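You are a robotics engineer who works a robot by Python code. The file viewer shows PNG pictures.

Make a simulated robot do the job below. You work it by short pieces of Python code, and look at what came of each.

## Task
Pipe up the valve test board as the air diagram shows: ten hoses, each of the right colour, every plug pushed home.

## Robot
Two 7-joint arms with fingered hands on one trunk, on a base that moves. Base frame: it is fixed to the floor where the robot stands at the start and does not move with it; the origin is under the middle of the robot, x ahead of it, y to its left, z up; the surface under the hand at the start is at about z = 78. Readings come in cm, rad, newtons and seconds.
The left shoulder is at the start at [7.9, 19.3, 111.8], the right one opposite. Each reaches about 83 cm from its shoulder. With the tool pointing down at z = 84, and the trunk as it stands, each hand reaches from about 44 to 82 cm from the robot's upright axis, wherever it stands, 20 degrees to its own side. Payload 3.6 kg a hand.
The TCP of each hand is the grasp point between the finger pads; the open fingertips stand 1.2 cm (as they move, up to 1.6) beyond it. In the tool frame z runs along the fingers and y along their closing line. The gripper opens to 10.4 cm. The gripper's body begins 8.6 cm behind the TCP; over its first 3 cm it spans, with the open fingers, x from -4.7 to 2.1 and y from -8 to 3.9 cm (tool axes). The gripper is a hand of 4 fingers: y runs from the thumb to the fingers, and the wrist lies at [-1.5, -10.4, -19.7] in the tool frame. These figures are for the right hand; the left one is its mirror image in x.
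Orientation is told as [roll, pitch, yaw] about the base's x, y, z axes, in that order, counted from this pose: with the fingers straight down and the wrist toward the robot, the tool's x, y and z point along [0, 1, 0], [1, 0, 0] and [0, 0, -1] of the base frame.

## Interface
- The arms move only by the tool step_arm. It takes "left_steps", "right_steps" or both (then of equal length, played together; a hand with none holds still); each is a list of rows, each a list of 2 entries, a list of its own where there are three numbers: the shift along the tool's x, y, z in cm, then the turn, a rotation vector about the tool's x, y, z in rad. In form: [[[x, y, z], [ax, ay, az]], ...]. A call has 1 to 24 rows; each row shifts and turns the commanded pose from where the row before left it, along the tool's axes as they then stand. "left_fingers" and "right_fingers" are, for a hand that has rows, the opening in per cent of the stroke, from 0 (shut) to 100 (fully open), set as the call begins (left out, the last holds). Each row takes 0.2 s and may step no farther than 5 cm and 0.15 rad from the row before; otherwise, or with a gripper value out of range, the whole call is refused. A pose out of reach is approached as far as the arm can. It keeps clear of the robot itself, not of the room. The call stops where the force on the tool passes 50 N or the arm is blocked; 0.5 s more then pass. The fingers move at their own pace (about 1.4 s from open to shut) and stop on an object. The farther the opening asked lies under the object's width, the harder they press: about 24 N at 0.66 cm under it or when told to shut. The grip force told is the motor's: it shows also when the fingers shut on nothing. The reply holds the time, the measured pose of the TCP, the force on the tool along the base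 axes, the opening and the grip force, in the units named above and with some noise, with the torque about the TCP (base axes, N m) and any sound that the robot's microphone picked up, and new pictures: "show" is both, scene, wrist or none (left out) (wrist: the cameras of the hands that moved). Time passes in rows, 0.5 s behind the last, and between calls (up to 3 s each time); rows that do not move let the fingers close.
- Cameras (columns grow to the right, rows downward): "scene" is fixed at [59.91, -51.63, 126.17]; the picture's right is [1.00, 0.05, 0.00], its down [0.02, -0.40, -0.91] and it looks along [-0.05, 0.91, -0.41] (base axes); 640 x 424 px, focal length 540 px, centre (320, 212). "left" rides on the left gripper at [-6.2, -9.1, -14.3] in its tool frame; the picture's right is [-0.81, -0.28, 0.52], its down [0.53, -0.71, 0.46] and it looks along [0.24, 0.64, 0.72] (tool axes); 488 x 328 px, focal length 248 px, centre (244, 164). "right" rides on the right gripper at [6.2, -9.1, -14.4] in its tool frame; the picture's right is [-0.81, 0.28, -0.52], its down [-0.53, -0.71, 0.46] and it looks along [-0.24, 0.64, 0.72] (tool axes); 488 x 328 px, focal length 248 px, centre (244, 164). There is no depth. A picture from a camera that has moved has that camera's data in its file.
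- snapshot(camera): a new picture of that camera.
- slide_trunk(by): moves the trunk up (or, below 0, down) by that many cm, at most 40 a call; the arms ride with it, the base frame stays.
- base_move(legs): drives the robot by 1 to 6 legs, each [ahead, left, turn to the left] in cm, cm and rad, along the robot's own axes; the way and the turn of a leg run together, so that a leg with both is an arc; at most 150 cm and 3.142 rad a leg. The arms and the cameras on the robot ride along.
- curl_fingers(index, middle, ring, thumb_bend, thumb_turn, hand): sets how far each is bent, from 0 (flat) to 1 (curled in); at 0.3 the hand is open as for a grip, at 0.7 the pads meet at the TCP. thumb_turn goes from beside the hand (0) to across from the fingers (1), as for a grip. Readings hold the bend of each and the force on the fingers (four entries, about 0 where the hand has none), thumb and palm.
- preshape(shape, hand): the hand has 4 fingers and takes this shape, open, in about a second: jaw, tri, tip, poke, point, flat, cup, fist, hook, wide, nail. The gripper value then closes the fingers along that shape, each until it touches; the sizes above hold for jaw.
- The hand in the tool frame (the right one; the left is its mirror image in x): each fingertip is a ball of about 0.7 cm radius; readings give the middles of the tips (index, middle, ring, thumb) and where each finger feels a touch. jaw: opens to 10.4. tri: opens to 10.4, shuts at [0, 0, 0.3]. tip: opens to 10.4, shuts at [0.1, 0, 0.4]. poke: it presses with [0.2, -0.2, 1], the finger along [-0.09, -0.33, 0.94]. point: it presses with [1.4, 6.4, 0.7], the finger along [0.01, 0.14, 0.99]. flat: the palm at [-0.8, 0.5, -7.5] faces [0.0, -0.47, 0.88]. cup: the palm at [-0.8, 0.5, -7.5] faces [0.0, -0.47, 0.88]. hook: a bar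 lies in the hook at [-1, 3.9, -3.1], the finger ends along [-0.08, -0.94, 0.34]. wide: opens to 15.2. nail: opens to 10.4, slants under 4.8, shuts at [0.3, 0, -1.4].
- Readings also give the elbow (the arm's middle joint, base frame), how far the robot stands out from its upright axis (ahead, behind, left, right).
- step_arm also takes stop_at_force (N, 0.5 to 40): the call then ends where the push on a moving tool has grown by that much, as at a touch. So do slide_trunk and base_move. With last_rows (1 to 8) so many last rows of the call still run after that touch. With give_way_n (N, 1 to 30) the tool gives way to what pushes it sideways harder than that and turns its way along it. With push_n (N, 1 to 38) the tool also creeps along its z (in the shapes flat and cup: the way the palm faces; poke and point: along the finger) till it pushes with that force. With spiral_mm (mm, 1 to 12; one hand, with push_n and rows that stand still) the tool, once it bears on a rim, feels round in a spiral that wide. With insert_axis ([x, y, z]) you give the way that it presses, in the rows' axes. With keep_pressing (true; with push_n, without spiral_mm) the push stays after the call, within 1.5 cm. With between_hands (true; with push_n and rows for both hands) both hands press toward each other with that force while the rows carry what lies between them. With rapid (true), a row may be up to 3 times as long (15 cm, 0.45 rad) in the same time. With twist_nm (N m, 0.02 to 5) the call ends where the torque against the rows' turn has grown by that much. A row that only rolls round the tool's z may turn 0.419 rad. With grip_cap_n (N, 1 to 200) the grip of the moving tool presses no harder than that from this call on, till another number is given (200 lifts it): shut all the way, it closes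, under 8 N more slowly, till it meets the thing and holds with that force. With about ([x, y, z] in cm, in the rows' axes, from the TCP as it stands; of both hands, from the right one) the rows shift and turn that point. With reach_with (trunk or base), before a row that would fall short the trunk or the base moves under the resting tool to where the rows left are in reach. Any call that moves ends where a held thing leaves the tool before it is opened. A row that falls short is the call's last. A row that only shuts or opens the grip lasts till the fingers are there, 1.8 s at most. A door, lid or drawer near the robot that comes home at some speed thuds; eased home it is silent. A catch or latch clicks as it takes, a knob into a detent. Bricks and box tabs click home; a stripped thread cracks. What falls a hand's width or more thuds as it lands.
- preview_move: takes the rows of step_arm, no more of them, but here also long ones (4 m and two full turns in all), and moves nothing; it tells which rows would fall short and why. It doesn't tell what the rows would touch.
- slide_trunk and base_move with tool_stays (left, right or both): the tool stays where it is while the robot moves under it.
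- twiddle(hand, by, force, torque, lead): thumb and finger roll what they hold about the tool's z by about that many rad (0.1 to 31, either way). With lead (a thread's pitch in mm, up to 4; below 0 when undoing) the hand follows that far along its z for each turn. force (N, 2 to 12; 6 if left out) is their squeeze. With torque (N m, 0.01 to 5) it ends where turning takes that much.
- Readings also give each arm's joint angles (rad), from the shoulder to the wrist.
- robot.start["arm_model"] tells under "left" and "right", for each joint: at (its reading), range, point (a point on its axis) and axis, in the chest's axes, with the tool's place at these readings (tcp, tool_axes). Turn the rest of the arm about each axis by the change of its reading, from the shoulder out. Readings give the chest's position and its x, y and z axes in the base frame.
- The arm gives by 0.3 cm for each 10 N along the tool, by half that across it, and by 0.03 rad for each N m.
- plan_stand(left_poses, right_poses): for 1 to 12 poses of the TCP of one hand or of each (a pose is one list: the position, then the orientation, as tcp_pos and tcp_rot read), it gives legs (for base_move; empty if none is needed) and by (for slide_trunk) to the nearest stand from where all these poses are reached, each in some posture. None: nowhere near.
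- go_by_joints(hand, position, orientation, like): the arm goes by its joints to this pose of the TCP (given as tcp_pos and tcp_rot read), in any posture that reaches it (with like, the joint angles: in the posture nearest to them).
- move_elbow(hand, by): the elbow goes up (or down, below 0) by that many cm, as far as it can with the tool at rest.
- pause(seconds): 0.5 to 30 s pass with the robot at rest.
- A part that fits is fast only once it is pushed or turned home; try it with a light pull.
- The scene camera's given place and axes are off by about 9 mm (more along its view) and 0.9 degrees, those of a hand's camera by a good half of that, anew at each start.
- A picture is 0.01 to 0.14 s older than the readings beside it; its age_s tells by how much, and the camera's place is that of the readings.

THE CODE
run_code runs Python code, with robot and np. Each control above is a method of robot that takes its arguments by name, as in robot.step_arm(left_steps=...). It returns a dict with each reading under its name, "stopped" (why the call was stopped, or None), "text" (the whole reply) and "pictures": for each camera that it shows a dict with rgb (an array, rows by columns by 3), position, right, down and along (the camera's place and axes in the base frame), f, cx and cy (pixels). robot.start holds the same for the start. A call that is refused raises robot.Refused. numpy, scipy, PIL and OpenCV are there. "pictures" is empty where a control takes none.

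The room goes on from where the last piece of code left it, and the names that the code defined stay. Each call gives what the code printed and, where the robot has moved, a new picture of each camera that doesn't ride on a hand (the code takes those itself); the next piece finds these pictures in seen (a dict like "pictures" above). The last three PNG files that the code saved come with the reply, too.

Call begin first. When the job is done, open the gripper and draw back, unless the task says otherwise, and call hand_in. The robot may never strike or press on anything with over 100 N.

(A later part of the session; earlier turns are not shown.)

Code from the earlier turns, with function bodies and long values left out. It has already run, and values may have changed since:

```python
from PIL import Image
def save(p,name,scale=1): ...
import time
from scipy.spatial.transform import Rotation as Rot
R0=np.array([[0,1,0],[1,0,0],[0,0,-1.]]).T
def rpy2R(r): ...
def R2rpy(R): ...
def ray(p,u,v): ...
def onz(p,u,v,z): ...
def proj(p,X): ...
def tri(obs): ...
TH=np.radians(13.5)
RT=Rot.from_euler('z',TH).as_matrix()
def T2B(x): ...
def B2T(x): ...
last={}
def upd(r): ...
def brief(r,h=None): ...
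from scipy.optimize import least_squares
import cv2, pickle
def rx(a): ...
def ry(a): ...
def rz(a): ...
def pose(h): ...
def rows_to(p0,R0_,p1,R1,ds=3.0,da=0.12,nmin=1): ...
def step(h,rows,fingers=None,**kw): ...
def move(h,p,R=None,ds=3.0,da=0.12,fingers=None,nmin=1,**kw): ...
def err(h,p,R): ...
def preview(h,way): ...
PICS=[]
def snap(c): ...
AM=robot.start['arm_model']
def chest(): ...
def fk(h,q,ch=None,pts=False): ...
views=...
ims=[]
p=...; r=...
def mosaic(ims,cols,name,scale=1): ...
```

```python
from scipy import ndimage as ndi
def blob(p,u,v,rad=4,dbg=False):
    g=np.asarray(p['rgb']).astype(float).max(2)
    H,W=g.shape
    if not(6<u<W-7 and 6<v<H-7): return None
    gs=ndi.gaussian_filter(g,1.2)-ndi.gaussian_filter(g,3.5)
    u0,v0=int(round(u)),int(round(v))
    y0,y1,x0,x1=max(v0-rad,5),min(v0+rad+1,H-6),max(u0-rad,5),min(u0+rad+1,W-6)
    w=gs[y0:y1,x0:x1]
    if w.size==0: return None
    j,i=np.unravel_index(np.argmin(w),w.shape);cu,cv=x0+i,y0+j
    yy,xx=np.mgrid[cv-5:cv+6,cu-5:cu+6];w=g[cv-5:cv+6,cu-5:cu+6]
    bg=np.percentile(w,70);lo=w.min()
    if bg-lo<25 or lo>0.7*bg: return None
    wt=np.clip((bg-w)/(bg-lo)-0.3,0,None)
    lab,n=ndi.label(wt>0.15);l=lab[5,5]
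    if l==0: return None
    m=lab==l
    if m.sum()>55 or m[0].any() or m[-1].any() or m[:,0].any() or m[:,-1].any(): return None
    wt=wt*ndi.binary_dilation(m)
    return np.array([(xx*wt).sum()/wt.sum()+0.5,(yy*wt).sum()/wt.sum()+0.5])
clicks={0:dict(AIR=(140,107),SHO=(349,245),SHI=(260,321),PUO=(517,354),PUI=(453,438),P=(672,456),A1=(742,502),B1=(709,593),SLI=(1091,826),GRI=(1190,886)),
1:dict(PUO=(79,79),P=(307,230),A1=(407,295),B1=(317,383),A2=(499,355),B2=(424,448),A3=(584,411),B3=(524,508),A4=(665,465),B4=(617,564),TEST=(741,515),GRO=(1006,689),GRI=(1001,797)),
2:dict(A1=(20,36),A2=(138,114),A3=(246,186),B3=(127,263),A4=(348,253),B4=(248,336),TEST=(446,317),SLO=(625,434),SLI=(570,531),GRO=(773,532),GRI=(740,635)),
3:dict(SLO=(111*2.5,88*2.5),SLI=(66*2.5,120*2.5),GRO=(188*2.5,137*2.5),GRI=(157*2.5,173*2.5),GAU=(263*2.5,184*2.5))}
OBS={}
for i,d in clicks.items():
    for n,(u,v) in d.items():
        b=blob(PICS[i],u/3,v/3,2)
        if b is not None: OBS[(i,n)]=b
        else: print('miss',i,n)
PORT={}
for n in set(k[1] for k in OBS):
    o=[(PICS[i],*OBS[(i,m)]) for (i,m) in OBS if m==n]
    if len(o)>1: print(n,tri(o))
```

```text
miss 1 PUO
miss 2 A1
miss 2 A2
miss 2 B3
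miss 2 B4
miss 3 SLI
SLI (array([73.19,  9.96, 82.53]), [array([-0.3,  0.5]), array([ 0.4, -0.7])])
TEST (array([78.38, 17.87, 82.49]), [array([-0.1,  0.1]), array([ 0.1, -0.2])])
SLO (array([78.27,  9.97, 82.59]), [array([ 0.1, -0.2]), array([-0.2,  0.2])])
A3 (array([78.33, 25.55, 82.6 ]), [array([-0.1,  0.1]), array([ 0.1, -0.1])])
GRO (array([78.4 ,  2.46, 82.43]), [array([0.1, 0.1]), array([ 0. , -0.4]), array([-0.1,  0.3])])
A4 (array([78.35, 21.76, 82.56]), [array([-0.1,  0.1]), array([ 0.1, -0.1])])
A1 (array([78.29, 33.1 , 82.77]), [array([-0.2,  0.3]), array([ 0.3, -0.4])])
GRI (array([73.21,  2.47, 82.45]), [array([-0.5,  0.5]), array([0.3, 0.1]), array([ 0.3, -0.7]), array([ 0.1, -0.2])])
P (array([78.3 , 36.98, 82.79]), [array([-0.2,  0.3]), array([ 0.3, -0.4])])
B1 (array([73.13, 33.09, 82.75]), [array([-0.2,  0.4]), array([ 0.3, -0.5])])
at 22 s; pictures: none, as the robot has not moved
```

```python
def blob(p,u,v,rad=4,hw=6):
    g=np.asarray(p['rgb']).astype(float).max(2)
    H,W=g.shape
    if not(7<u<W-8 and 7<v<H-8): return None
    gs=ndi.gaussian_filter(g,1.2)-ndi.gaussian_filter(g,3.5)
    u0,v0=int(u),int(v)
    y0,y1,x0,x1=max(v0-rad,hw),min(v0+rad+1,H-hw-1),max(u0-rad,hw),min(u0+rad+1,W-hw-1)
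    w=gs[y0:y1,x0:x1]
    if w.size==0: return None
    j,i=np.unravel_index(np.argmin(w),w.shape);cu,cv=x0+i,y0+j
    yy,xx=np.mgrid[cv-hw:cv+hw+1,cu-hw:cu+hw+1];w=g[cv-hw:cv+hw+1,cu-hw:cu+hw+1]
    bg=np.percentile(w,70);lo=w[hw-1:hw+2,hw-1:hw+2].min()
    if bg-lo<25 or lo>0.7*bg: return None
    wt=np.clip((bg-w)/(bg-lo)-0.3,0,0.6)
    lab,n=ndi.label(wt>0.15);l=lab[hw,hw]
    if l==0: return None
    m=lab==l
    if m.sum()>75 or m[0].any() or m[-1].any() or m[:,0].any() or m[:,-1].any(): return None
    wt=wt*ndi.binary_dilation(m)
    return np.array([(xx*wt).sum()/wt.sum()+0.5,(yy*wt).sum()/wt.sum()+0.5])
for (i,n),b in list(OBS.items()):
    if n not in PORT: PORT[n]=onz(PICS[i],*b,82.6)
PORT['B3']=onz(PICS[1],524/3,508/3,82.6)
names=sorted(PORT);print(len(names))
# nominal camera in tool frame
def cam_in_tool(p):
    Rc=np.array([p['right'],p['down'],p['along']]).T
    return p['R'].T@(p['position']-p['tcp']),p['R'].T@Rc
CAL={'right':np.zeros(7),'left':np.zeros(7),'scene':np.zeros(7)}
def corr(p,c=None):
    c=CAL[p['cam']] if c is None else c
    Rc=np.array([p['right'],p['down'],p['along']]).T
    U,_,Vt=np.linalg.svd(Rc);Rc=U@Vt
    q=dict(p);q['position']=p['position']+Rc@c[:3];Rc=Rc@Rot.from_rotvec(c[3:6]).as_matrix()
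    q['right'],q['down'],q['along']=Rc.T;q['f']=p['f']*(1+c[6]);return q
# hand mask from pictures
st=np.stack([np.asarray(p['rgb']).astype(float) for p in PICS[:10]])
def detect(ids,rad=3):
    O={}
    for i in ids:
        q=corr(PICS[i])
        for n in names:
            if (PORT[n]-q['position'])@q['along']<3: continue
            u,v=proj(q,PORT[n]);b=blob(q,u,v,rad)
            if b is not None and np.hypot(*(b-[u,v]))<rad+0.5: O[(i,n)]=b
    return O
def bundle(O,cam='right',fitf=True):
    keys=list(O)
    def f(x):
        c=x[:7];X=x[7:].reshape(-1,3);Q={i:corr(PICS[i],c) for i in set(k[0] for k in keys)}
        res=[proj(Q[i],X[names.index(n)])-O[(i,n)] for i,n in keys]
        return np.concatenate([np.ravel(res),c[:3]/2,c[3:6]/0.05,[c[6]/(0.05 if fitf else 1e-5)],(X-X0).ravel()*0.01])
    X0=np.array([PORT[n] for n in names])
    s=least_squares(f,np.r_[CAL[cam],X0.ravel()],loss='soft_l1',f_scale=0.4)
    CAL[cam]=s.x[:7]
    for n,X in zip(names,s.x[7:].reshape(-1,3)): PORT[n]=X
    res=s.fun[:2*len(keys)].reshape(-1,2)
    return keys,res
for it in range(2):
    OBS=detect(range(10),4 if it==0 else 2)
    keys,res=bundle(OBS)
    print(len(keys),np.sqrt((res**2).mean()),np.round(CAL['right'],4).tolist())
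for i in range(10):
    rr=np.array([r for k,r in zip(keys,res) if k[0]==i]);print(i,len(rr),rr.mean(0),rr.std(0))
for n in sorted(names,key=lambda n:-PORT[n][1]): print(n,PORT[n],sum(k[1]==n for k in keys))
```

```text
20
105 0.40413257154819665 [0.4789, 0.1356, 0.2735, -0.0061, 0.0024, -0.0008, -0.0081]
105 0.40456042286181937 [0.4825, 0.1334, 0.2773, -0.0059, 0.0024, -0.0008, -0.0082]
0 10 [-0.45  0.4 ] [0.45 0.33]
1 13 [0.36 0.29] [0.24 0.17]
2 9 [ 0.24 -0.19] [0.12 0.12]
3 6 [-0.04  0.16] [0.05 0.14]
4 14 [0.06 0.05] [0.16 0.1 ]
5 14 [-0.54 -0.48] [0.32 0.18]
6 9 [-0.02 -0.12] [0.1  0.07]
7 16 [-0.16  0.26] [0.29 0.33]
8 11 [ 0.12 -0.36] [0.12 0.21]
9 3 [ 1.34 -0.06] [0.06 0.09]
AIR [78.44 59.84 82.73] 3
SHI [73.25 51.68 82.71] 3
SHO [78.4  51.66 82.71] 4
PUO [78.35 44.14 82.75] 5
PUI [73.21 44.14 82.71] 4
P [78.33 36.31 82.76] 5
B1 [73.15 32.43 82.73] 6
A1 [78.31 32.42 82.73] 6
B2 [73.14 28.66 82.7 ] 5
A2 [78.31 28.65 82.7 ] 6
A3 [78.3  24.87 82.68] 7
B3 [73.17 24.87 82.67] 5
B4 [73.14 21.1  82.66] 6
A4 [78.31 21.09 82.66] 7
TEST [78.32 17.21 82.63] 6
SLI [73.12  9.33 82.64] 6
SLO [78.31  9.32 82.62] 5
GRI [73.12  1.83 82.6 ] 8
GRO [78.32  1.82 82.59] 6
GAU [78.4  -6.41 82.54] 2
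at 22 s; pictures: none, as the robot has not moved
```

```python
r=move('right',[55,10,100],R0);brief(r,'right')
print(preview('left',[([25,75,105],rz(-90)@R0)]))
r=move('left',[25,75,105],rz(-90)@R0);brief(r,'left')
p=snap('left');save(p,'a.png',2)
for pp in [[95,11,108],[100,11,105]]:
    print(robot.plan_stand(right_poses=[list(T2B(pp))+[0,0,TH]])['text'])
```

```text
t=25.5 stopped=None
 right: T=[55.   10.17 99.88] rot=[-0.   -0.    0.23] F=[-1.07  0.67 -0.1 ] w=10.36 gf=0.0 q=[ 2.27  0.87 -1.53  1.99  1.14 -1.4   1.15]
every row is in reach
left fingertips at the last pose, as now bent (base frame): [[7.5, 73.0, 104.8], [9.2, 73.3, 104.7], [10.9, 73.6, 105.1], [5.4, 84.5, 104.9]]
t=28.9 stopped=None
 left: T=[ 24.96  74.97 105.04] rot=[ 0.   -0.   -1.34] F=[-0.26 -0.25 -0.1 ] w=10.35 gf=0.0 q=[-1.08  1.27  1.98  1.59  2.29 -2.02 -1.56]
legs: [[30.0, 0.0, 0.0], [0.0, 0.0, 0.262]]
by: 0.0
legs: [[37.5, 0.0, 0.0]]
by: 10.0
at 29 s; pictures: scene, a.png
```

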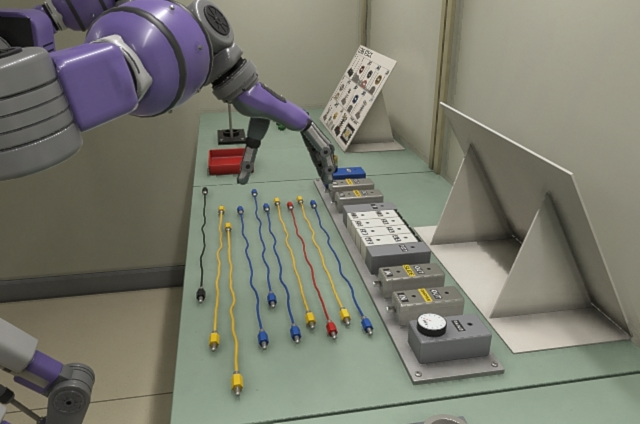

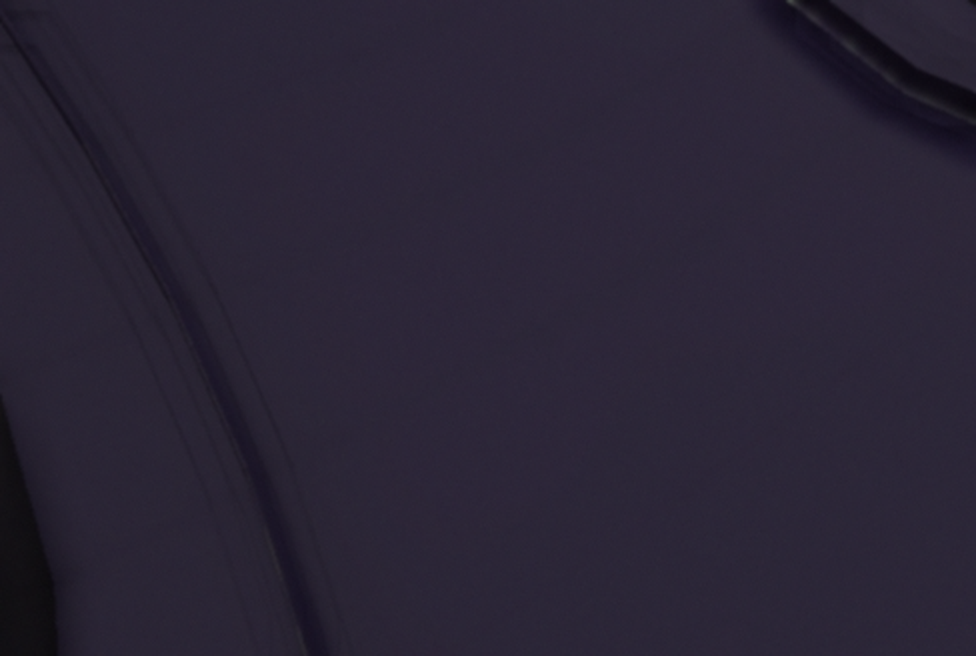

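```python
r=move('left',[35,67,113],R0);brief(r,'left')
def ik(h,p,R,q0,ch=None,w=0.02):
    lo=np.array(AM[h]['range'])[:,0]+0.03;hi=np.array(AM[h]['range'])[:,1]-0.03
    q0=np.clip(q0,lo+1e-3,hi-1e-3)
    def f(q):
        pp,RR=fk(h,q,ch);return np.r_[pp-p,30*Rot.from_matrix(RR@R.T).as_rotvec(),w*(q-q0)]
    s=least_squares(f,q0,bounds=(lo,hi));return s.x,np.linalg.norm(s.fun[:6])
for RR in [rz(-45)@R0,rz(-45)@rx(-30)@R0,rx(-60)@R0,rx(-60)@ry(30)@R0,rx(-45)@ry(45)@R0]:
    q,e=ik('left',np.array([25,72,100]),RR,np.array(last['left_joint angles']))
    d=RR@np.array([-0.13,0.51,0.96]);print(q,e,d/np.linalg.norm(d))
```

```text
t=32.3 stopped=None
 left: T=[ 35.02  67.08 113.08] rot=[-0.    0.01  0.24] F=[ 0.39  0.32 -0.5 ] w=10.35 gf=0.2 q=[-0.81  1.39  2.15  2.08  1.71 -1.68  0.36]
[-0.57  0.97  1.62  1.98  2.03 -1.66 -0.83] 3.117411553277247e-05 [ 0.25 -0.41 -0.88]
[-0.74  1.2   1.52  1.6   2.3  -1.83 -0.74] 3.541934514724278e-05 [-0.05 -0.71 -0.7 ]
[-0.37  0.87  1.34  1.62  2.32 -1.64 -0.04] 2.6901617272128423e-05 [ 0.47 -0.82 -0.34]
[-0.86  1.28  1.38  1.35  2.54 -1.86 -0.29] 4.34881678746013e-05 [-0.04 -0.92 -0.39]
[-1.06  1.39  1.63  1.42  2.3  -1.96 -0.22] 3.102252875575459e-05 [-0.29 -0.76 -0.59]
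at 32 s; pictures: scene
```

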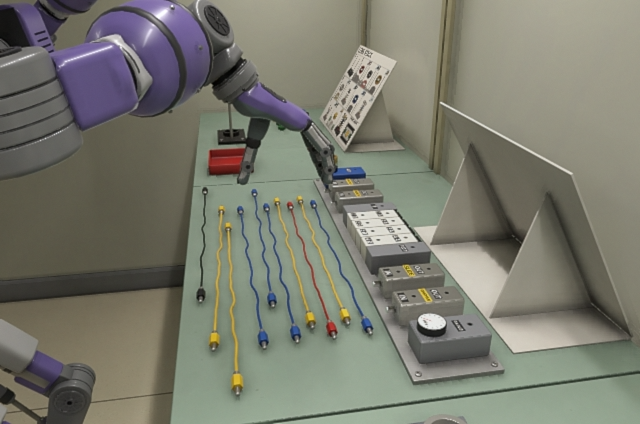

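```python
RR=rz(-35)@rx(-30)@R0
print(preview('left',[([20,75,98],RR)]))
r=move('left',[20,75,98],RR);brief(r,'left')
p=snap('left');save(p,'a.png',2);print(p['position'],p['along'],p['right'])
```

```text
every row is in reach
left fingertips at the last pose, as now bent (base frame): [[7.1, 74.9, 98.0], [7.8, 76.2, 97.1], [8.5, 77.7, 96.6], [-3.5, 79.7, 97.8]]
t=34.3 stopped=None
 left: T=[19.88 74.9  97.94] rot=[-0.52 -0.01 -0.37] F=[-1.04 -0.06  1.  ] w=10.35 gf=0.1 q=[-0.68  1.02  1.54  1.59  2.24 -1.86 -0.74]
[ 13.39  81.68 113.44] [ 0.45 -0.49 -0.75] [-0.77 -0.63 -0.05]
at 34 s; pictures: scene, a.png
```

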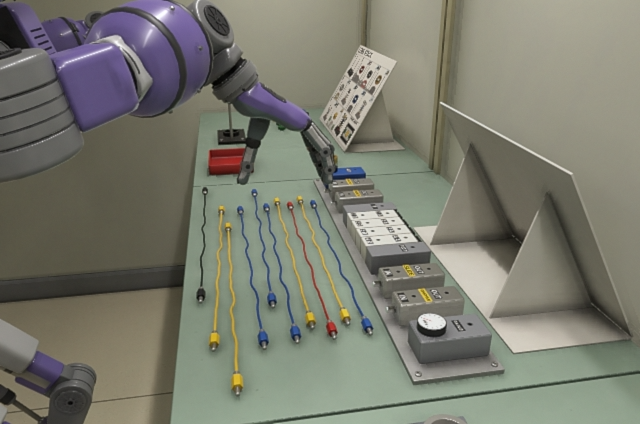

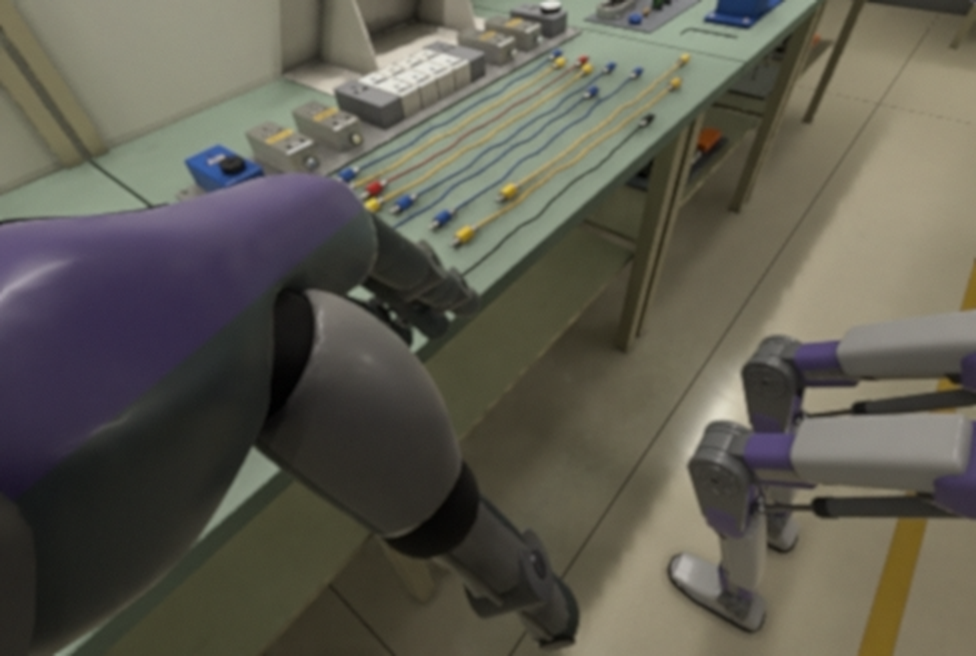

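```python
pl=PICS[-1];ps=snap('scene')
print('knee R',tri([(ps,72,402),(pl,772/2,385/2)]))
print('toe',onz(pl,672/2,565/2,0),'heel',onz(pl,760/2,625/2,0))
print('bench leg',onz(pl,625/2,350/2,0),onz(pl,425/2,600/2,0))
for z in [15,20,25,30,40]: print('shelf',z,onz(pl,630/2,262/2,z),onz(pl,480/2,420/2,z))
print('easel TL',tri([(ps,885/2,205/2),(corr(PICS[7]),255.3,3)]))
print('easel TR',tri([(ps,1145/2,348/2),(corr(PICS[2]),1458/3,197/3)]))
print('easel BL',onz(corr(PICS[0]),788/3,265/3,78.3),onz(corr(PICS[1]),598/3,110/3,78.3))
print('wall',onz(corr(PICS[0]),450/3,15/3,78),onz(corr(PICS[1]),455/3,12/3,78))
print('plugs',tri([(corr(PICS[0]),178/3,558/3),(corr(PICS[8]),(1348-1171.2)/1.2,(638-393.6)/1.2)]))
```

```text
knee R (array([11.66, 24.12, 50.04]), [array([-9.6,  0.7]), array([-6.4, -1.4])])
toe [ 7.95 35.87 -0.  ] heel [-10.16  35.54   0.  ]
bench leg [44.26 -9.79  0.  ] [44.36 73.42  0.  ]
shelf 15 [ 55.28 -27.95  15.  ] [56.19 39.98 15.  ]
shelf 20 [ 53.16 -22.39  20.  ] [54.02 42.1  20.  ]
shelf 25 [ 51.03 -16.82  25.  ] [51.84 44.22 25.  ]
shelf 30 [ 48.9  -11.25  30.  ] [49.67 46.34 30.  ]
shelf 40 [44.64 -0.11 40.  ] [45.32 50.57 40.  ]
easel TL (array([ 88.  ,  33.43, 103.79]), [array([-0.3, -2.2]), array([-1.3,  3.8])])
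easel TR (array([ 87.96,  -8.34, 103.99]), [array([ 0.6, -3. ]), array([-3.6,  3.5])])
easel BL [103.58  33.58  78.3 ] [103.42  33.88  78.3 ]
wall [103.22  60.06  78.  ] [102.83  43.36  78.  ]
plugs (array([67.18, 50.19, 75.66]), [array([ 0. , -0.8]), array([-0.3,  0.7])])
at 34 s; pictures: none, as the robot has not moved
```

```python
poly=np.array([(735,440),(800,365),(890,320),(920,280),(990,268),(1150,315),(1350,350),(1464,405),(1464,984),(1275,984),(1255,900),(1100,800),(1020,660),(850,785),(790,805),(740,880),(670,895),(640,935),(590,920),(590,870),(630,800),(725,715),(755,620),(810,520),(780,490)])/3
MASK=np.zeros((328,488),np.uint8);cv2.fillPoly(MASK,[poly.astype(np.int32)],1)
CT={}
for h,p in (('right',PICS[0]),('left',pl)): CT[h]=cam_in_tool(corr(p))
print(CT)
def vcam(h,p,R):
    c,Rc=CT[h];Rc=R@Rc
    return dict(position=p+R@c,right=Rc[:,0],down=Rc[:,1],along=Rc[:,2],f=247,cx=244,cy=164)
ETL=np.array([88,33.6,104.]);ETR=np.array([88,-8.3,104.]);EBL=np.array([103.4,33.6,78.3])
eu=(ETR-ETL);ev=EBL-ETL;en=np.array([0.857,0,0.515])
G=np.array([ETL+a*eu+b*ev for a in np.linspace(.04,.96,9) for b in np.linspace(.05,.95,7)])
HS=np.array([[0,-6,0.2,1],[0,-5,-3,1.3],[0,-4,-7,2],[0.6,6,0.3,1],[-2.8,6,0,1],[0.8,5.5,-3,1.3],[-3,5.5,-3,1.3],[0,2,-7.5,2.2],[-2.5,2,-7.5,2.2],[-1.2,-3,-10.5,4],[-1.5,-7,-15,4.5],[-1.5,-10.4,-19.7,5.5],[6.2,-9.1,-14.4,2.5]])
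def spheres(h,q,ch=None):
    p,R,P=fk(h,q,ch,True);hs=HS.copy()
    if h=='left':hs[:,0]*=-1
    S=[np.c_[hs[:,:3]@R.T+p,hs[:,3]]]
    S.append(np.c_[np.linspace(P[3],P[5],6),[7,6,6,6.5,6.5,5.5]]);S.append(np.c_[np.linspace(P[1],P[3],5),[7]*5])
    return np.vstack(S)
def d_easel(X):
    a=np.clip((X-ETL)@eu/(eu@eu),0,1);b=np.clip((X-ETL)@ev/(ev@ev),0,1)
    return np.linalg.norm(X-(ETL+a[:,None]*eu+b[:,None]*ev),axis=1)
def clear(S):
    return min((103.2-S[:,0]-S[:,3]).min(),(d_easel(S[:,:3])-S[:,3]).min(),(S[:,2]-S[:,3]-85).min())
def vis(c):
    z=(G-c['position'])@c['along'];uv=proj(c,G);ok=(z>1)&(uv[:,0]>2)&(uv[:,0]<486)&(uv[:,1]>2)&(uv[:,1]<326)
    ui=np.clip(uv,0,[487,327]).astype(int);ok&=MASK[ui[:,1],ui[:,0]]==0
    J1=proj(c,G+0.1*eu/np.linalg.norm(eu))-uv;J2=proj(c,G+0.1*ev/np.linalg.norm(ev))-uv
    s=np.linalg.svd(np.stack([J1,J2],2)*10,compute_uv=False)[:,1]
    return np.where(ok&((c['position']-ETL)@en>0),s,0)
cp,cR=chest();ch2=(cp+[22,0,0],cR)
rng=np.random.default_rng(0);rg=np.array(AM['right']['range']);out=[]
t0=time.time()
from scipy.optimize import minimize
def score(q,ch):
    p,R=fk('right',q,ch);S=spheres('right',q,ch);cl=clear(S)
    c=vcam('right',p,R);v=vis(c)
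    return np.mean(np.minimum(v,6))-max(0,3-cl)*2-0.02*np.linalg.norm(c['position']-[98,12,110])-5*np.sum(np.clip(rg[:,0]+.15-q,0,None)+np.clip(q-rg[:,1]+.15,0,None))-3*max(0,abs(q[5])-1.6),cl,v
for k in range(12):
    q=np.array([2.05,0.3,-1.5,0.6,0,0,0])+rng.normal(size=7)*[.1,.2,.4,.2,1.5,1,1.5];q=np.clip(q,rg[:,0]+.2,rg[:,1]-.2)
    b=score(q,ch2)[0]
    for it in range(1200):
        qq=q+rng.normal(size=7)*[.05,.05,.15,.1,.3,.2,.3]*(1 if it<500 else .3);s=score(qq,ch2)[0]
        if s>b:b,q=s,qq
    s,cl,v=score(q,ch2);p,R=fk('right',q,ch2);out.append((s,q));print(round(s,2),round(cl,1),q,'cam',vcam('right',p,R)['position'],'tcp',p,(v>0).mean(),np.median(v).round(1))
    if time.time()-t0>80:break
```

```text
{'right': (array([  5.77,  -8.88, -14.41]), array([[-0.81, -0.53, -0.25],
       [ 0.27, -0.72,  0.64],
       [-0.52,  0.45,  0.73]])), 'left': (array([ -6.1 ,  -9.11, -14.43]), array([[-0.81,  0.53,  0.25],
       [-0.27, -0.71,  0.64],
       [ 0.52,  0.45,  0.72]]))}
1.71 3.0 [ 2.43  0.22 -1.46  0.52 -1.23  1.6   0.29] cam [ 89.61   3.34 124.76] tcp [ 93.46  15.58 112.32] 0.7936507936507936 1.9
1.62 3.3 [ 2.29  0.21 -1.39  0.71  1.38 -1.41  2.51] cam [ 95.    12.2  123.85] tcp [ 97.98  17.46 107.02] 0.5555555555555556 1.9
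1.77 3.1 [ 2.16  0.34 -0.79  0.69  0.98 -1.6   0.59] cam [ 88.63   8.63 124.61] tcp [ 92.92   6.31 107.41] 0.746031746031746 1.8
2.15 3.5 [ 2.26  0.14 -0.98  0.33  1.17 -1.56  1.8 ] cam [ 96.83   7.97 123.82] tcp [ 96.57  13.16 106.71] 0.6984126984126984 2.5
-0.02 3.0 [ 2.05 -0.08 -0.87  0.24 -0.93 -1.5   1.25] cam [ 97.26  12.34 110.12] tcp [ 96.54  -5.13 113.85] 0.0 0.0
-0.04 3.1 [ 1.99  0.09 -1.09  0.59 -0.8  -1.58  1.08] cam [ 96.19  12.15 110.43] tcp [ 96.39  -4.73 116.33] 0.0 0.0
-0.09 3.0 [ 2.01  0.31 -1.32  0.95 -1.22 -1.26  1.01] cam [ 94.31  11.59 112.95] tcp [ 97.23   3.78 128.77] 0.0 0.0
0.72 4.3 [ 2.41  0.4  -2.4   0.5  -2.71 -1.28  1.8 ] cam [ 96.02  -5.48 117.75] tcp [ 96.46  12.19 115.04] 0.3492063492063492 0.0
2.01 3.3 [ 2.53  0.3  -2.33  0.45 -0.8   1.3  -2.38] cam [ 91.88   4.4  124.54] tcp [ 93.49   2.37 106.85] 0.746031746031746 2.0
2.58 3.0 [ 2.43  0.35 -1.85  0.61 -0.93  1.8  -0.78] cam [ 93.26   1.99 119.17] tcp [ 86.25  10.71 105.23] 0.8412698412698413 3.5
-0.54 3.1 [ 1.92  0.51 -2.07  0.31 -1.31 -1.49 -2.29] cam [ 83.06  -8.67 101.86] tcp [ 94.91  -9.9  115.19] 0.0 0.0
-0.1 3.0 [ 2.09  0.43 -1.51  1.02 -1.61 -0.9   1.39] cam [ 93.82  10.95 112.12] tcp [ 98.71  13.3  129.15] 0.0 0.0
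at 34 s; pictures: none, as the robot has not moved
```

```python
r=move('left',[22,78,108],rz(0)@R0);brief(r,'left')
r=move('right',[48,8,112],R0);brief(r,'right')
r=upd(robot.base_move(legs=[[20,0,0]]));print(r['text'])
print(chest())
```

```text
t=36.0 stopped=None
 left: T=[ 22.08  77.96 107.98] rot=[0.   0.   0.24] F=[-0.73 -0.03 -0.1 ] w=10.35 gf=0.1 q=[-0.73  0.9   2.    1.99  1.82 -1.63 -0.19]
t=37.5 stopped=None
 right: T=[ 48.15   7.87 112.21] rot=[0.   0.   0.23] F=[-0.74  0.79 -0.8 ] w=10.36 gf=0.0 q=[ 2.46  0.95 -1.3   2.07  1.44 -1.67  1.08]
t: 39.4
left_tcp_pos: [22.54, 85.61, 107.95]
left_tcp_rot: [0.001, 0.003, 0.239]
left_force: [-0.5, -0.5, -0.1]
left_moment: [-0.01, 0.01, 0.03]
left_grip_width: 10.35
left_grasp_force: 0.1
left_shape: jaw
left_bend: [0.3, 0.3, 0.3, 0.3, 0.97]
left_finger forces: [0.0, 0.1, 0.0, 0.0, 0.0, 0.0]
left_fingertips: [[-0.6, 5.84, 0.28], [1.01, 5.94, 0.45], [2.79, 5.96, 0.03], [-0.01, -5.93, 0.18]]
left_joint angles: [-0.717, 0.92, 2.025, 1.974, 1.824, -1.658, -0.187]
left_elbow: [-5.52, 71.74, 108.74]
right_tcp_pos: [64.46, 23.71, 112.14]
right_tcp_rot: [0.0, 0.003, 0.24]
right_force: [1.3, 0.3, -0.2]
right_moment: [-0.03, 0.03, -0.03]
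right_grip_width: 10.36
right_grasp_force: 0.1
right_shape: jaw
right_bend: [0.3, 0.3, 0.3, 0.3, 0.97]
right_finger forces: [0.1, 0.1, 0.0, 0.0, 0.0, 0.0]
right_fingertips: [[0.63, 5.84, 0.26], [-1.08, 5.91, 0.45], [-2.86, 5.9, -0.03], [-0.01, -5.95, 0.21]]
right_joint angles: [2.464, 0.951, -1.299, 2.068, 1.436, -1.674, 1.082]
right_elbow: [49.3, -5.78, 120.33]
trunk travel left (down, up): [-35.8, 17.8]
robot x, y, heading: [13.1, 29.59, 0.232]
stands out: [55.9, 27.1, 59.1, 49.9]
chest position: [19.36, 30.95, 113.52]
chest axes: [[0.832, 0.1983, -0.5181], [-0.2319, 0.9727, 0.0], [0.504, 0.1201, 0.8553]]
(array([ 26.05,  25.58, 113.52]), array([[ 0.86,  0.  ,  0.52],
       [-0.  ,  1.  , -0.  ],
       [-0.52,  0.  ,  0.86]]))
at 39 s; pictures: scene
```

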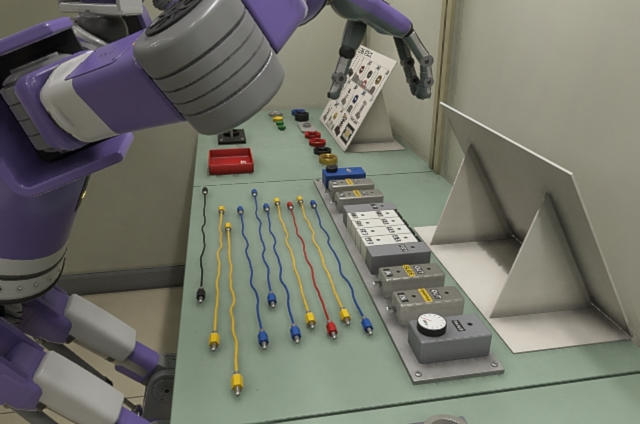

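```python
def search(ch,q0,wts=None,n=2500,cmin=3,cap=6,sig=1.0,q6max=1.7):
    wts=np.ones(len(G)) if wts is None else wts
    def sc(q):
        p,R=fk('right',q,ch);cl=clear(spheres('right',q,ch));c=vcam('right',p,R);v=vis(c)
        return (np.minimum(v,cap)*wts).sum()/wts.sum()-max(0,cmin-cl)*2-0.005*np.linalg.norm(c['position']-[98,12,110])-5*np.sum(np.clip(rg[:,0]+.15-q,0,None)+np.clip(q-rg[:,1]+.15,0,None))-3*max(0,abs(q[5])-q6max)-3*max(0,0.35-q[3]),cl,v
    q=np.array(q0,float);b=sc(q)[0]
    for it in range(n):
        qq=q+rng.normal(size=7)*[.05,.05,.15,.1,.3,.2,.3]*sig*rng.choice([1,.3,.1]);s=sc(qq)[0]
        if s>b:b,q=s,qq
    s,cl,v=sc(q);p,R=fk('right',q,ch)
    print(round(s,2),round(cl,1),q,'cam',vcam('right',p,R)['position'],'tcp',p,'z',R[:,2],(v>0).mean().round(2),np.median(v).round(1))
    return q,p,R,v
cp,cR=chest()
res_={}
for dx in [0,7]:
  for k,q0 in enumerate([[2.26,0.14,-0.98,0.4,1.17,-1.56,1.8],[2.16,0.34,-0.79,0.69,0.98,-1.6,0.59],[2.43,0.35,-1.85,0.61,-0.93,1.7,-0.78],[2.43,0.22,-1.46,0.52,-1.23,1.6,0.29]]):
    res_[(dx,k)]=search((cp+[dx,0,0],cR),q0)
```

```text
2.49 3.1 [ 2.33  0.08 -0.86  0.36  1.14 -1.7   1.69] cam [ 92.42  12.97 129.7 ] tcp [ 91.03  18.28 112.69] z [ 0.1   0.79 -0.61] 0.9 2.4
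2.02 3.3 [ 2.14  0.3  -0.66  0.63  0.71 -1.61  0.84] cam [ 89.77   6.64 124.21] tcp [ 92.8    3.33 106.91] z [-0.04  0.4  -0.92] 0.73 1.8
3.21 3.1 [ 2.45  0.38 -1.91  0.73 -1.    1.68 -1.02] cam [ 91.53   4.82 119.31] tcp [ 84.9   10.77 103.81] z [ 0.07  0.73 -0.68] 0.84 3.1
2.86 3.0 [ 2.36  0.18 -1.7   0.55 -1.2   1.7  -0.32] cam [ 91.62   7.75 118.79] tcp [ 88.49  15.93 103.2 ] z [ 0.43  0.53 -0.73] 0.81 2.8
2.04 3.0 [ 2.3   0.06 -0.78  0.51  1.15 -1.88  1.8 ] cam [ 97.34  17.61 130.22] tcp [ 93.5   22.71 113.52] z [-0.03  0.79 -0.61] 0.83 2.9
2.23 3.4 [ 2.12  0.38 -0.89  0.81  1.33 -1.7   0.51] cam [ 90.25  10.8  124.2 ] tcp [ 92.17  11.65 106.45] z [-0.4   0.38 -0.84] 0.71 2.1
3.41 3.3 [ 2.53  0.37 -1.7   0.74 -1.11  1.72 -1.03] cam [ 96.58   7.61 129.05] tcp [ 91.91  13.88 112.97] z [ 0.11  0.77 -0.63] 0.98 3.2
2.43 3.0 [ 2.49  0.11 -1.62  0.61 -1.17  1.69  0.43] cam [ 92.27  11.33 126.58] tcp [ 94.27  21.15 111.78] z [ 0.65  0.26 -0.71] 0.78 2.4
at 39 s; pictures: none, as the robot has not moved
```

```python
q,p1,R1,v=res_[(0,0)]
print(preview('right',[([78,14,116],R1),(p1,R1)]))
r=move('right',[78,14,116],R1);brief(r,'right');print(clear(spheres('right',last['right_joint angles'])))
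r=move('right',p1,R1,ds=2);brief(r,'right');print(clear(spheres('right',last['right_joint angles'])))
p=snap('right');save(p,'a.png',3)
def rect(p,o,u,v,W,H):
    q=corr(p);a,b=np.meshgrid((np.arange(W)+.5)/W,(np.arange(H)+.5)/H)
    X=o+a[...,None]*u+b[...,None]*v;uv=proj(q,X)-0.5
    uv[((X-q['position'])@q['along'])<=0]=-100
    return cv2.remap(np.asarray(p['rgb']).astype(np.uint8),uv[...,0].astype(np.float32),uv[...,1].astype(np.float32),cv2.INTER_CUBIC)
def rectD(p,W=1260,H=900): return rect(p,ETR+eu*.03-ev*.03,-eu*1.06,ev*1.06,W,H)
Image.fromarray(rectD(p)).save('b.png')
```

```text
every row is in reach
right fingertips at the last pose, as now bent (base frame): [[87.2, 36.4, 108.5], [85.7, 35.9, 107.8], [84.2, 35.0, 107.6], [81.6, 42.3, 117.0]]
t=43.2 stopped=None
 right: T=[ 77.88  13.97 116.04] rot=[ 0.45  0.82 -0.89] F=[-0.24 -0.15  1.3 ] w=10.36 gf=0.1 q=[ 2.41  0.68 -1.24  1.42  1.72 -1.74  2.24]
9.872988656323791
t=45.3 stopped=None
 right: T=[ 90.89  18.53 112.79] rot=[ 0.45  0.83 -0.88] F=[ 0.22 -0.36  0.  ] w=10.36 gf=0.1 q=[ 2.43  0.1  -1.31  0.32  1.59 -1.63  1.7 ]
3.136759632650863
at 45 s; pictures: scene, a.png, b.png
```

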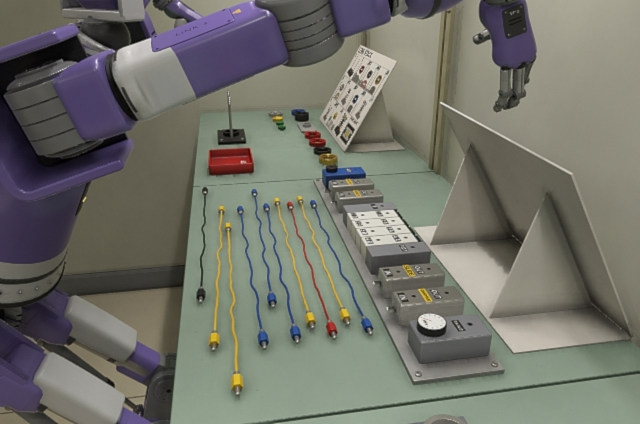

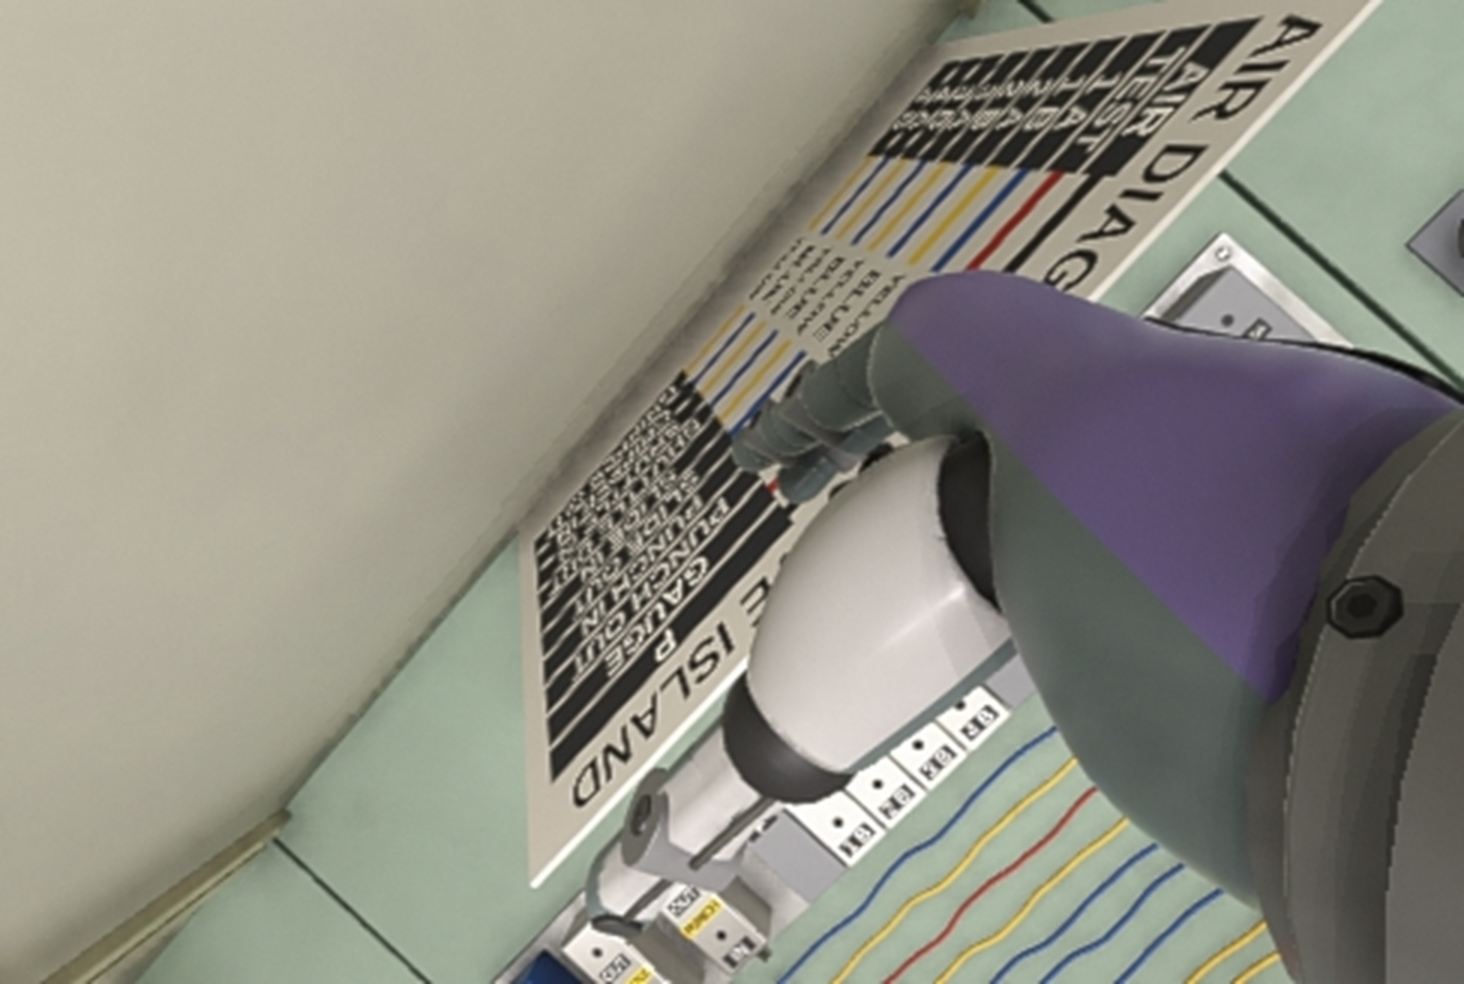

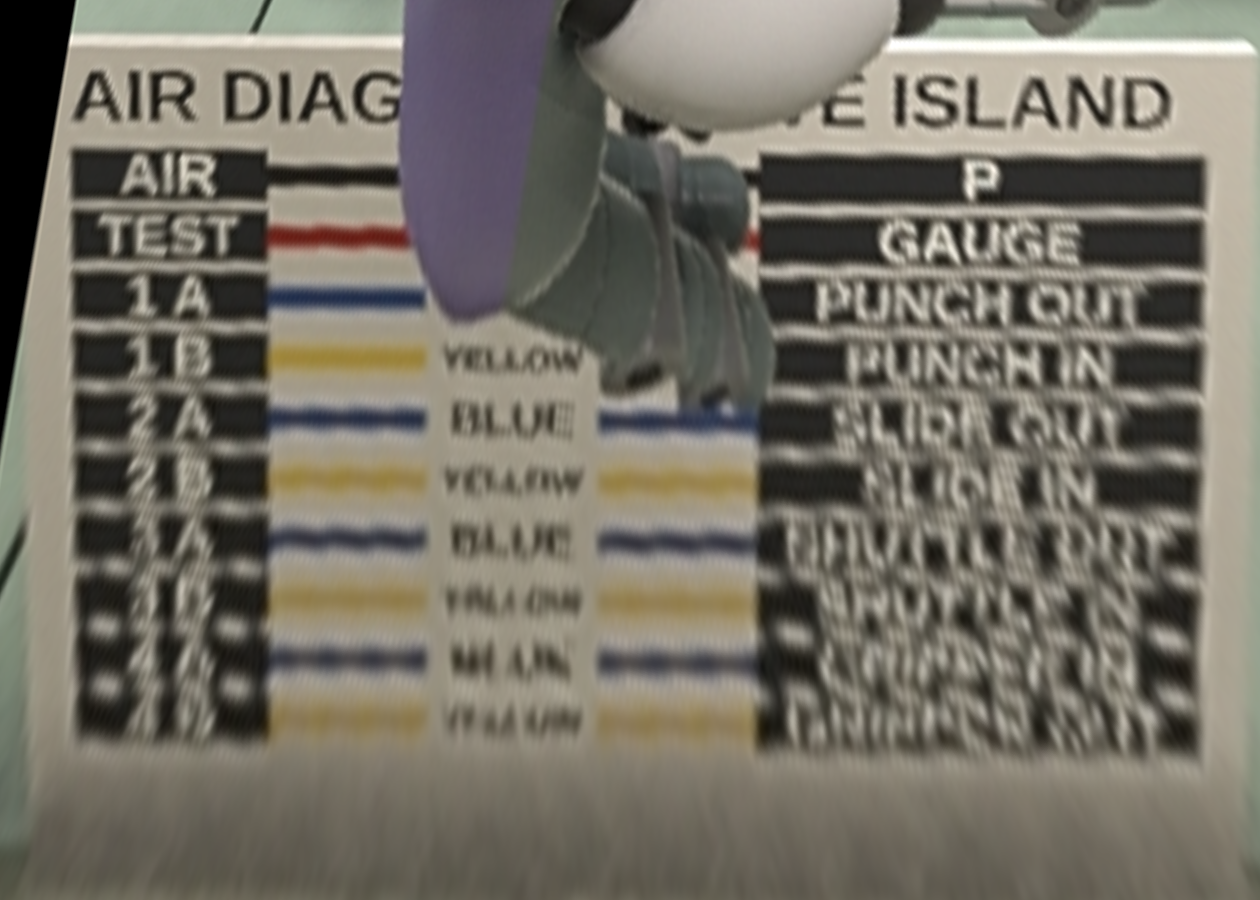

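```python
wts=np.array([1.0 if b>0.55 else 0.15 for a in np.linspace(.04,.96,9) for b in np.linspace(.05,.95,7)])
q,p2,R2,v=search(chest(),last['right_joint angles'],wts,n=3000,q6max=1.75)
print(v.reshape(9,7).T)
D=[PICS[-1]]
for d in [[0,-3,0],[0,-3,-2],[0,-6,-2],[0,-6,-3.5],[0.3,-9,-3],[0.3,-9,-1],[0.3,-12,-2],[0,-14,-3]]:
    tgt=p1+d
    qq,e=ik('right',tgt,R1,np.array(last['right_joint angles']));cl=clear(spheres('right',qq))
    print(d,e,cl)
    if cl<1.8 or e>.3: continue
    r=move('right',tgt,R1,ds=2);D.append(snap('right'))
ims=[rectD(p) for p in D]
mosaic(ims,3,'a.png',0.45)
```

```text
2.12 3.0 [ 2.46  0.1  -1.37  0.36  1.5  -1.75  1.94] cam [ 92.11  12.03 129.92] tcp [ 89.91  15.65 112.55] z [ 0.21  0.67 -0.72] 0.98 2.7
[[4.43 4.78 5.12 5.4  5.54 0.   5.33 5.06 4.77]
 [3.61 3.84 4.05 4.22 4.3  4.29 4.19 4.03 3.85]
 [2.98 3.14 3.28 3.38 3.43 3.43 3.37 3.28 3.15]
 [2.49 2.6  2.7  2.77 2.8  2.8  2.77 2.71 2.62]
 [2.11 2.19 2.26 2.31 2.33 2.33 2.31 2.27 2.21]
 [1.81 1.87 1.92 1.95 1.97 1.97 1.96 1.93 1.89]
 [1.57 1.61 1.65 1.67 1.69 1.69 1.68 1.66 1.63]]
[0, -3, 0] 1.1730234093895663e-05 3.054605854734347
[0, -3, -2] 3.733635061836639e-05 1.5762729796020483
[0, -6, -2] 3.6167946711283844e-05 1.5762721323403204
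[0, -6, -3.5] 3.936597297061555e-05 0.8009092069630239
[0.3, -9, -3] 3.307605117017004e-05 1.3152431850291046
[0.3, -9, -1] 0.049131968348525915 2.4168538250441567
[0.3, -12, -2] 0.06894228426356575 1.7789304468103984
[0, -14, -3] 1.9205855815700713e-05 1.0577493618547282
at 48 s; pictures: scene, a.png
```

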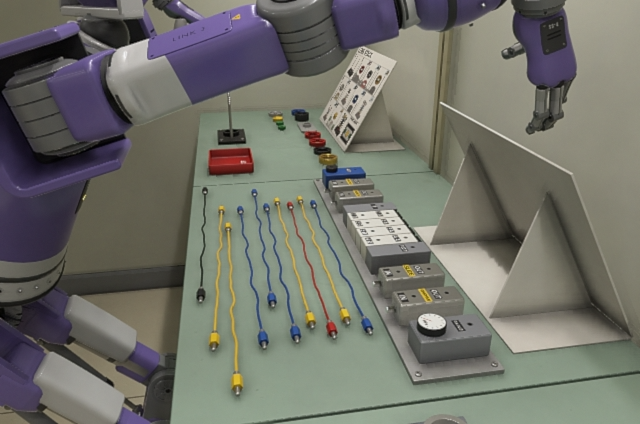

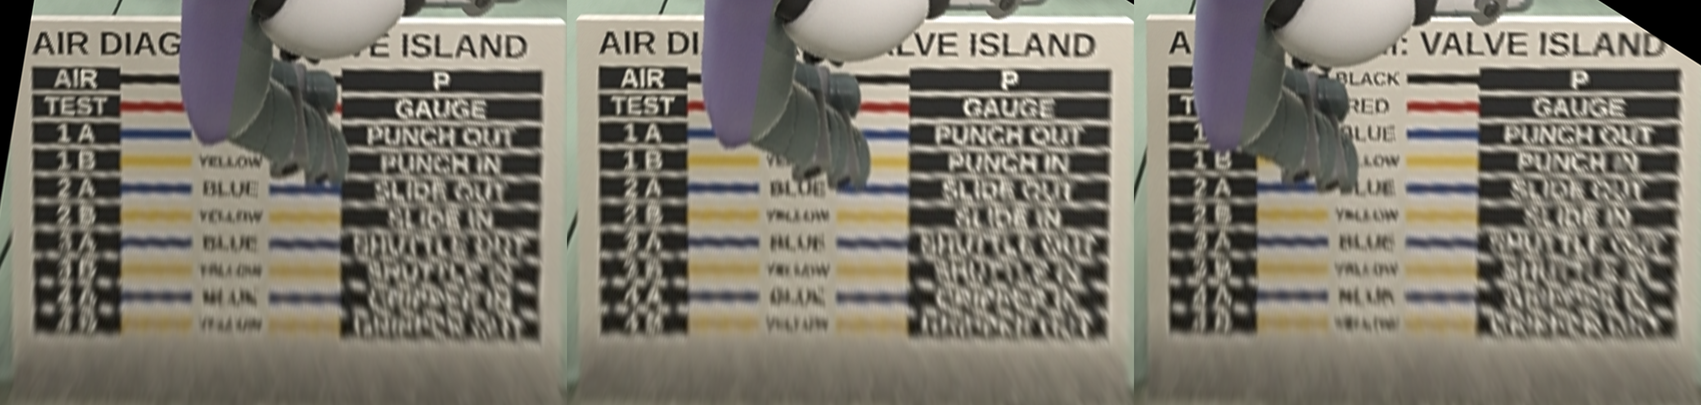

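```python
for k in range(12):
    Rj=Rot.from_rotvec(rng.normal(size=3)*0.012).as_matrix()@R2
    tgt=p2+[rng.uniform(-.3,.2),rng.uniform(-4,0),rng.uniform(-.3,1.0)]
    qq,e=ik('right',tgt,Rj,np.array(last['right_joint angles']));cl=clear(spheres('right',qq))
    if cl<2: print('skip',cl);continue
    r=move('right',tgt,Rj,ds=2);D.append(snap('right'))
ims=[rectD(p).astype(np.float32) for p in D]
ref=cv2.GaussianBlur(ims[5].mean(2),(0,0),6)
m=np.zeros(ref.shape,np.uint8);m[430:860,30:1240]=255
acc=[]
for im in ims:
    H=np.eye(2,3,dtype=np.float32)
    try:
        _,H=cv2.findTransformECC(ref[420:880],cv2.GaussianBlur(im.mean(2),(0,0),6)[420:880],H,cv2.MOTION_AFFINE,(3,60,1e-6),None,1)
        acc.append(cv2.warpAffine(im[420:880],H,(1260,460),flags=cv2.INTER_LINEAR+cv2.WARP_INVERSE_MAP))
    except Exception as e: print('fail')
A=np.mean(acc,0);A2=A+1.0*(A-cv2.GaussianBlur(A,(0,0),sigmaX=3,sigmaY=9))
Image.fromarray(np.clip(np.vstack([A,A2])*1.2,0,255).astype(np.uint8)).save('a.png');print(len(acc))
```

```text
15
at 57 s; pictures: scene, a.png
```

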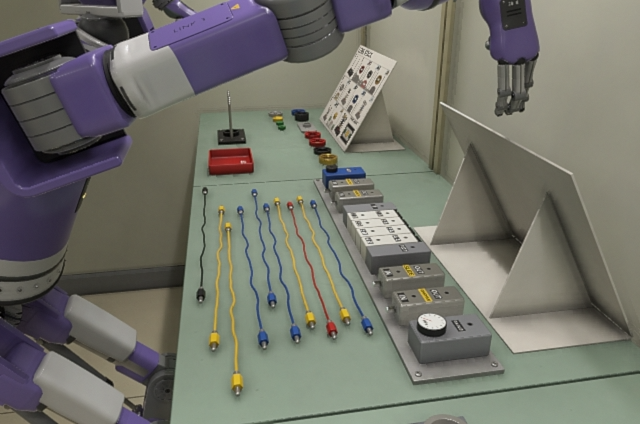

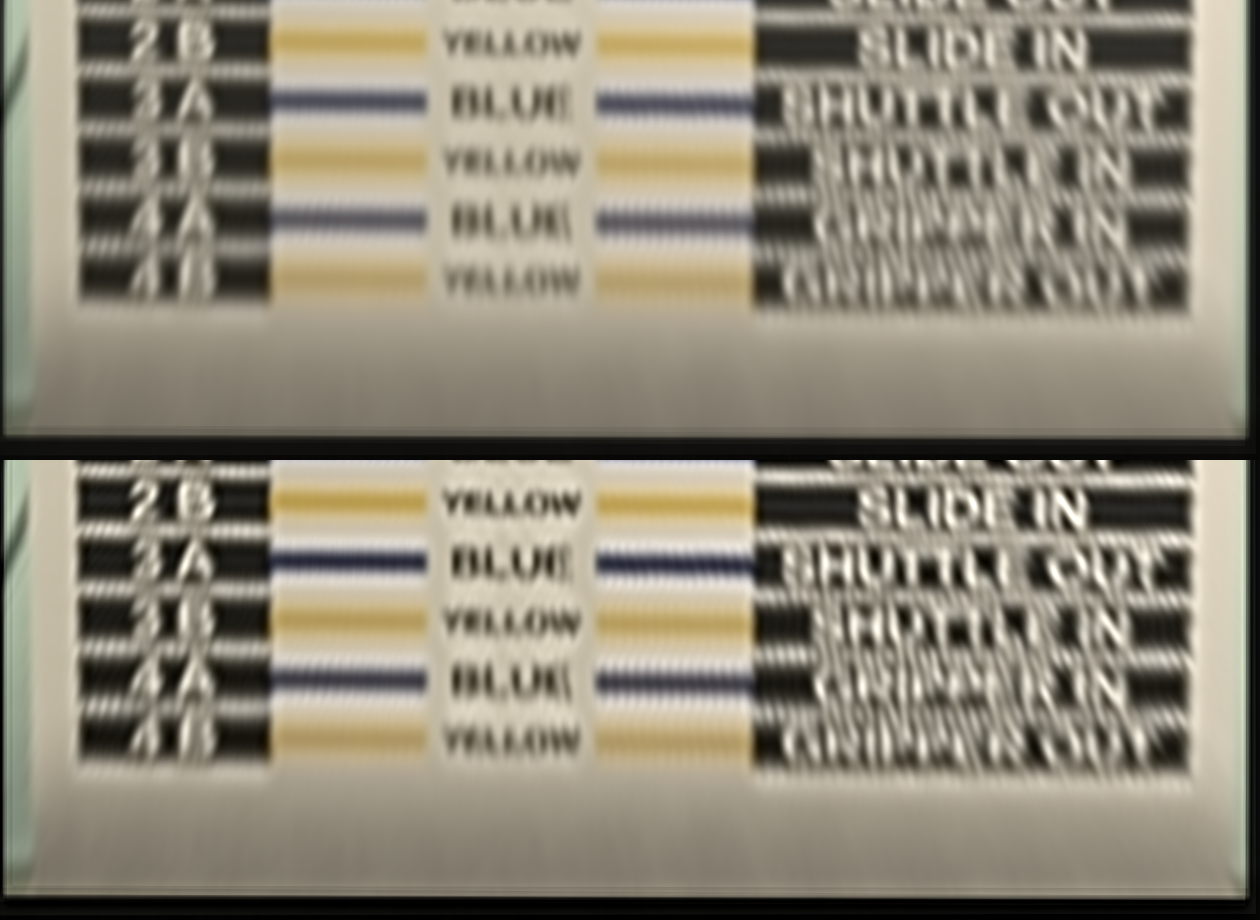

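```python
LINKS=[('AIR','P','black'),('TEST','GAU','red'),('A1','PUO','blue'),('B1','PUI','yellow'),('A2','SLO','blue'),('B2','SLI','yellow'),('A3','SHO','blue'),('B3','SHI','yellow'),('A4','GRI','blue'),('B4','GRO','yellow')]
r=move('right',[76,10,116],R1);brief(r,'right')
r=move('right',[68,6,106],R0);brief(r,'right')
r=upd(robot.base_move(legs=[[-14,0,0]]));print(r['robot x, y, heading'],chest())
n0=len(PICS)
for pp,RR in [([68,20,91],R0),([66,36,93],R0),([68,-6,91],R0),([58,-5,87],R0),([48,-8,87],R0)]:
    r=move('right',pp,RR);brief(r,'right');snap('right')
save(PICS[-2],'a.png',3);save(PICS[-1],'b.png',3);print(n0)
```

```text
t=58.4 stopped=None
 right: T=[ 76.18  10.13 115.88] rot=[ 0.45  0.82 -0.89] F=[ 0.05 -0.22  0.6 ] w=10.37 gf=0.0 q=[ 2.34  0.77 -1.11  1.49  1.7  -1.81  2.22]
t=61.7 stopped=None
 right: T=[ 68.02   6.14 105.83] rot=[0.01 0.   0.24] F=[-0.39 -0.32 -0.8 ] w=10.37 gf=0.0 q=[ 2.23  1.06 -1.2   2.19  1.31 -1.63  1.08]
[-0.13, 26.26, 0.242] (array([ 11.99,  25.53, 113.19]), array([[ 0.85, -0.  ,  0.52],
       [ 0.  ,  1.  ,  0.  ],
       [-0.52,  0.  ,  0.85]]))
t=65.6 stopped=None
 right: T=[67.94 19.96 90.87] rot=[0.   0.   0.23] F=[ 0.1  -0.02  0.1 ] w=10.37 gf=0.1 q=[ 1.99  0.5  -1.43  1.63  0.88 -1.38  1.16]
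t=67.8 stopped=None
 right: T=[66.38 36.14 92.87] rot=[0.   0.   0.24] F=[ 0.73 -0.38  0.4 ] w=10.37 gf=0.1 q=[ 2.04  0.04 -1.44  1.34  0.85 -1.49  1.28]
t=71.3 stopped=None
 right: T=[67.71 -6.16 91.45] rot=[ 0.   -0.    0.24] F=[0.22 0.05 0.3 ] w=10.37 gf=0.0 q=[ 1.95  1.08 -1.36  1.61  1.15 -1.08  0.6 ]
t=72.5 stopped=None
 right: T=[58.17 -5.19 86.82] rot=[-0.   -0.    0.23] F=[-0.35  0.7   0.4 ] w=10.37 gf=0.1 q=[ 1.81  1.32 -1.41  2.03  0.96 -1.02  0.88]
t=73.8 stopped=None
 right: T=[47.89 -7.7  87.04] rot=[-0.   -0.    0.23] F=[ 0.81 -0.5   0.1 ] w=10.37 gf=0.1 q=[ 1.72  1.67 -1.41  2.34  0.93 -0.92  0.92]
28
at 74 s; pictures: scene, a.png, b.png
```

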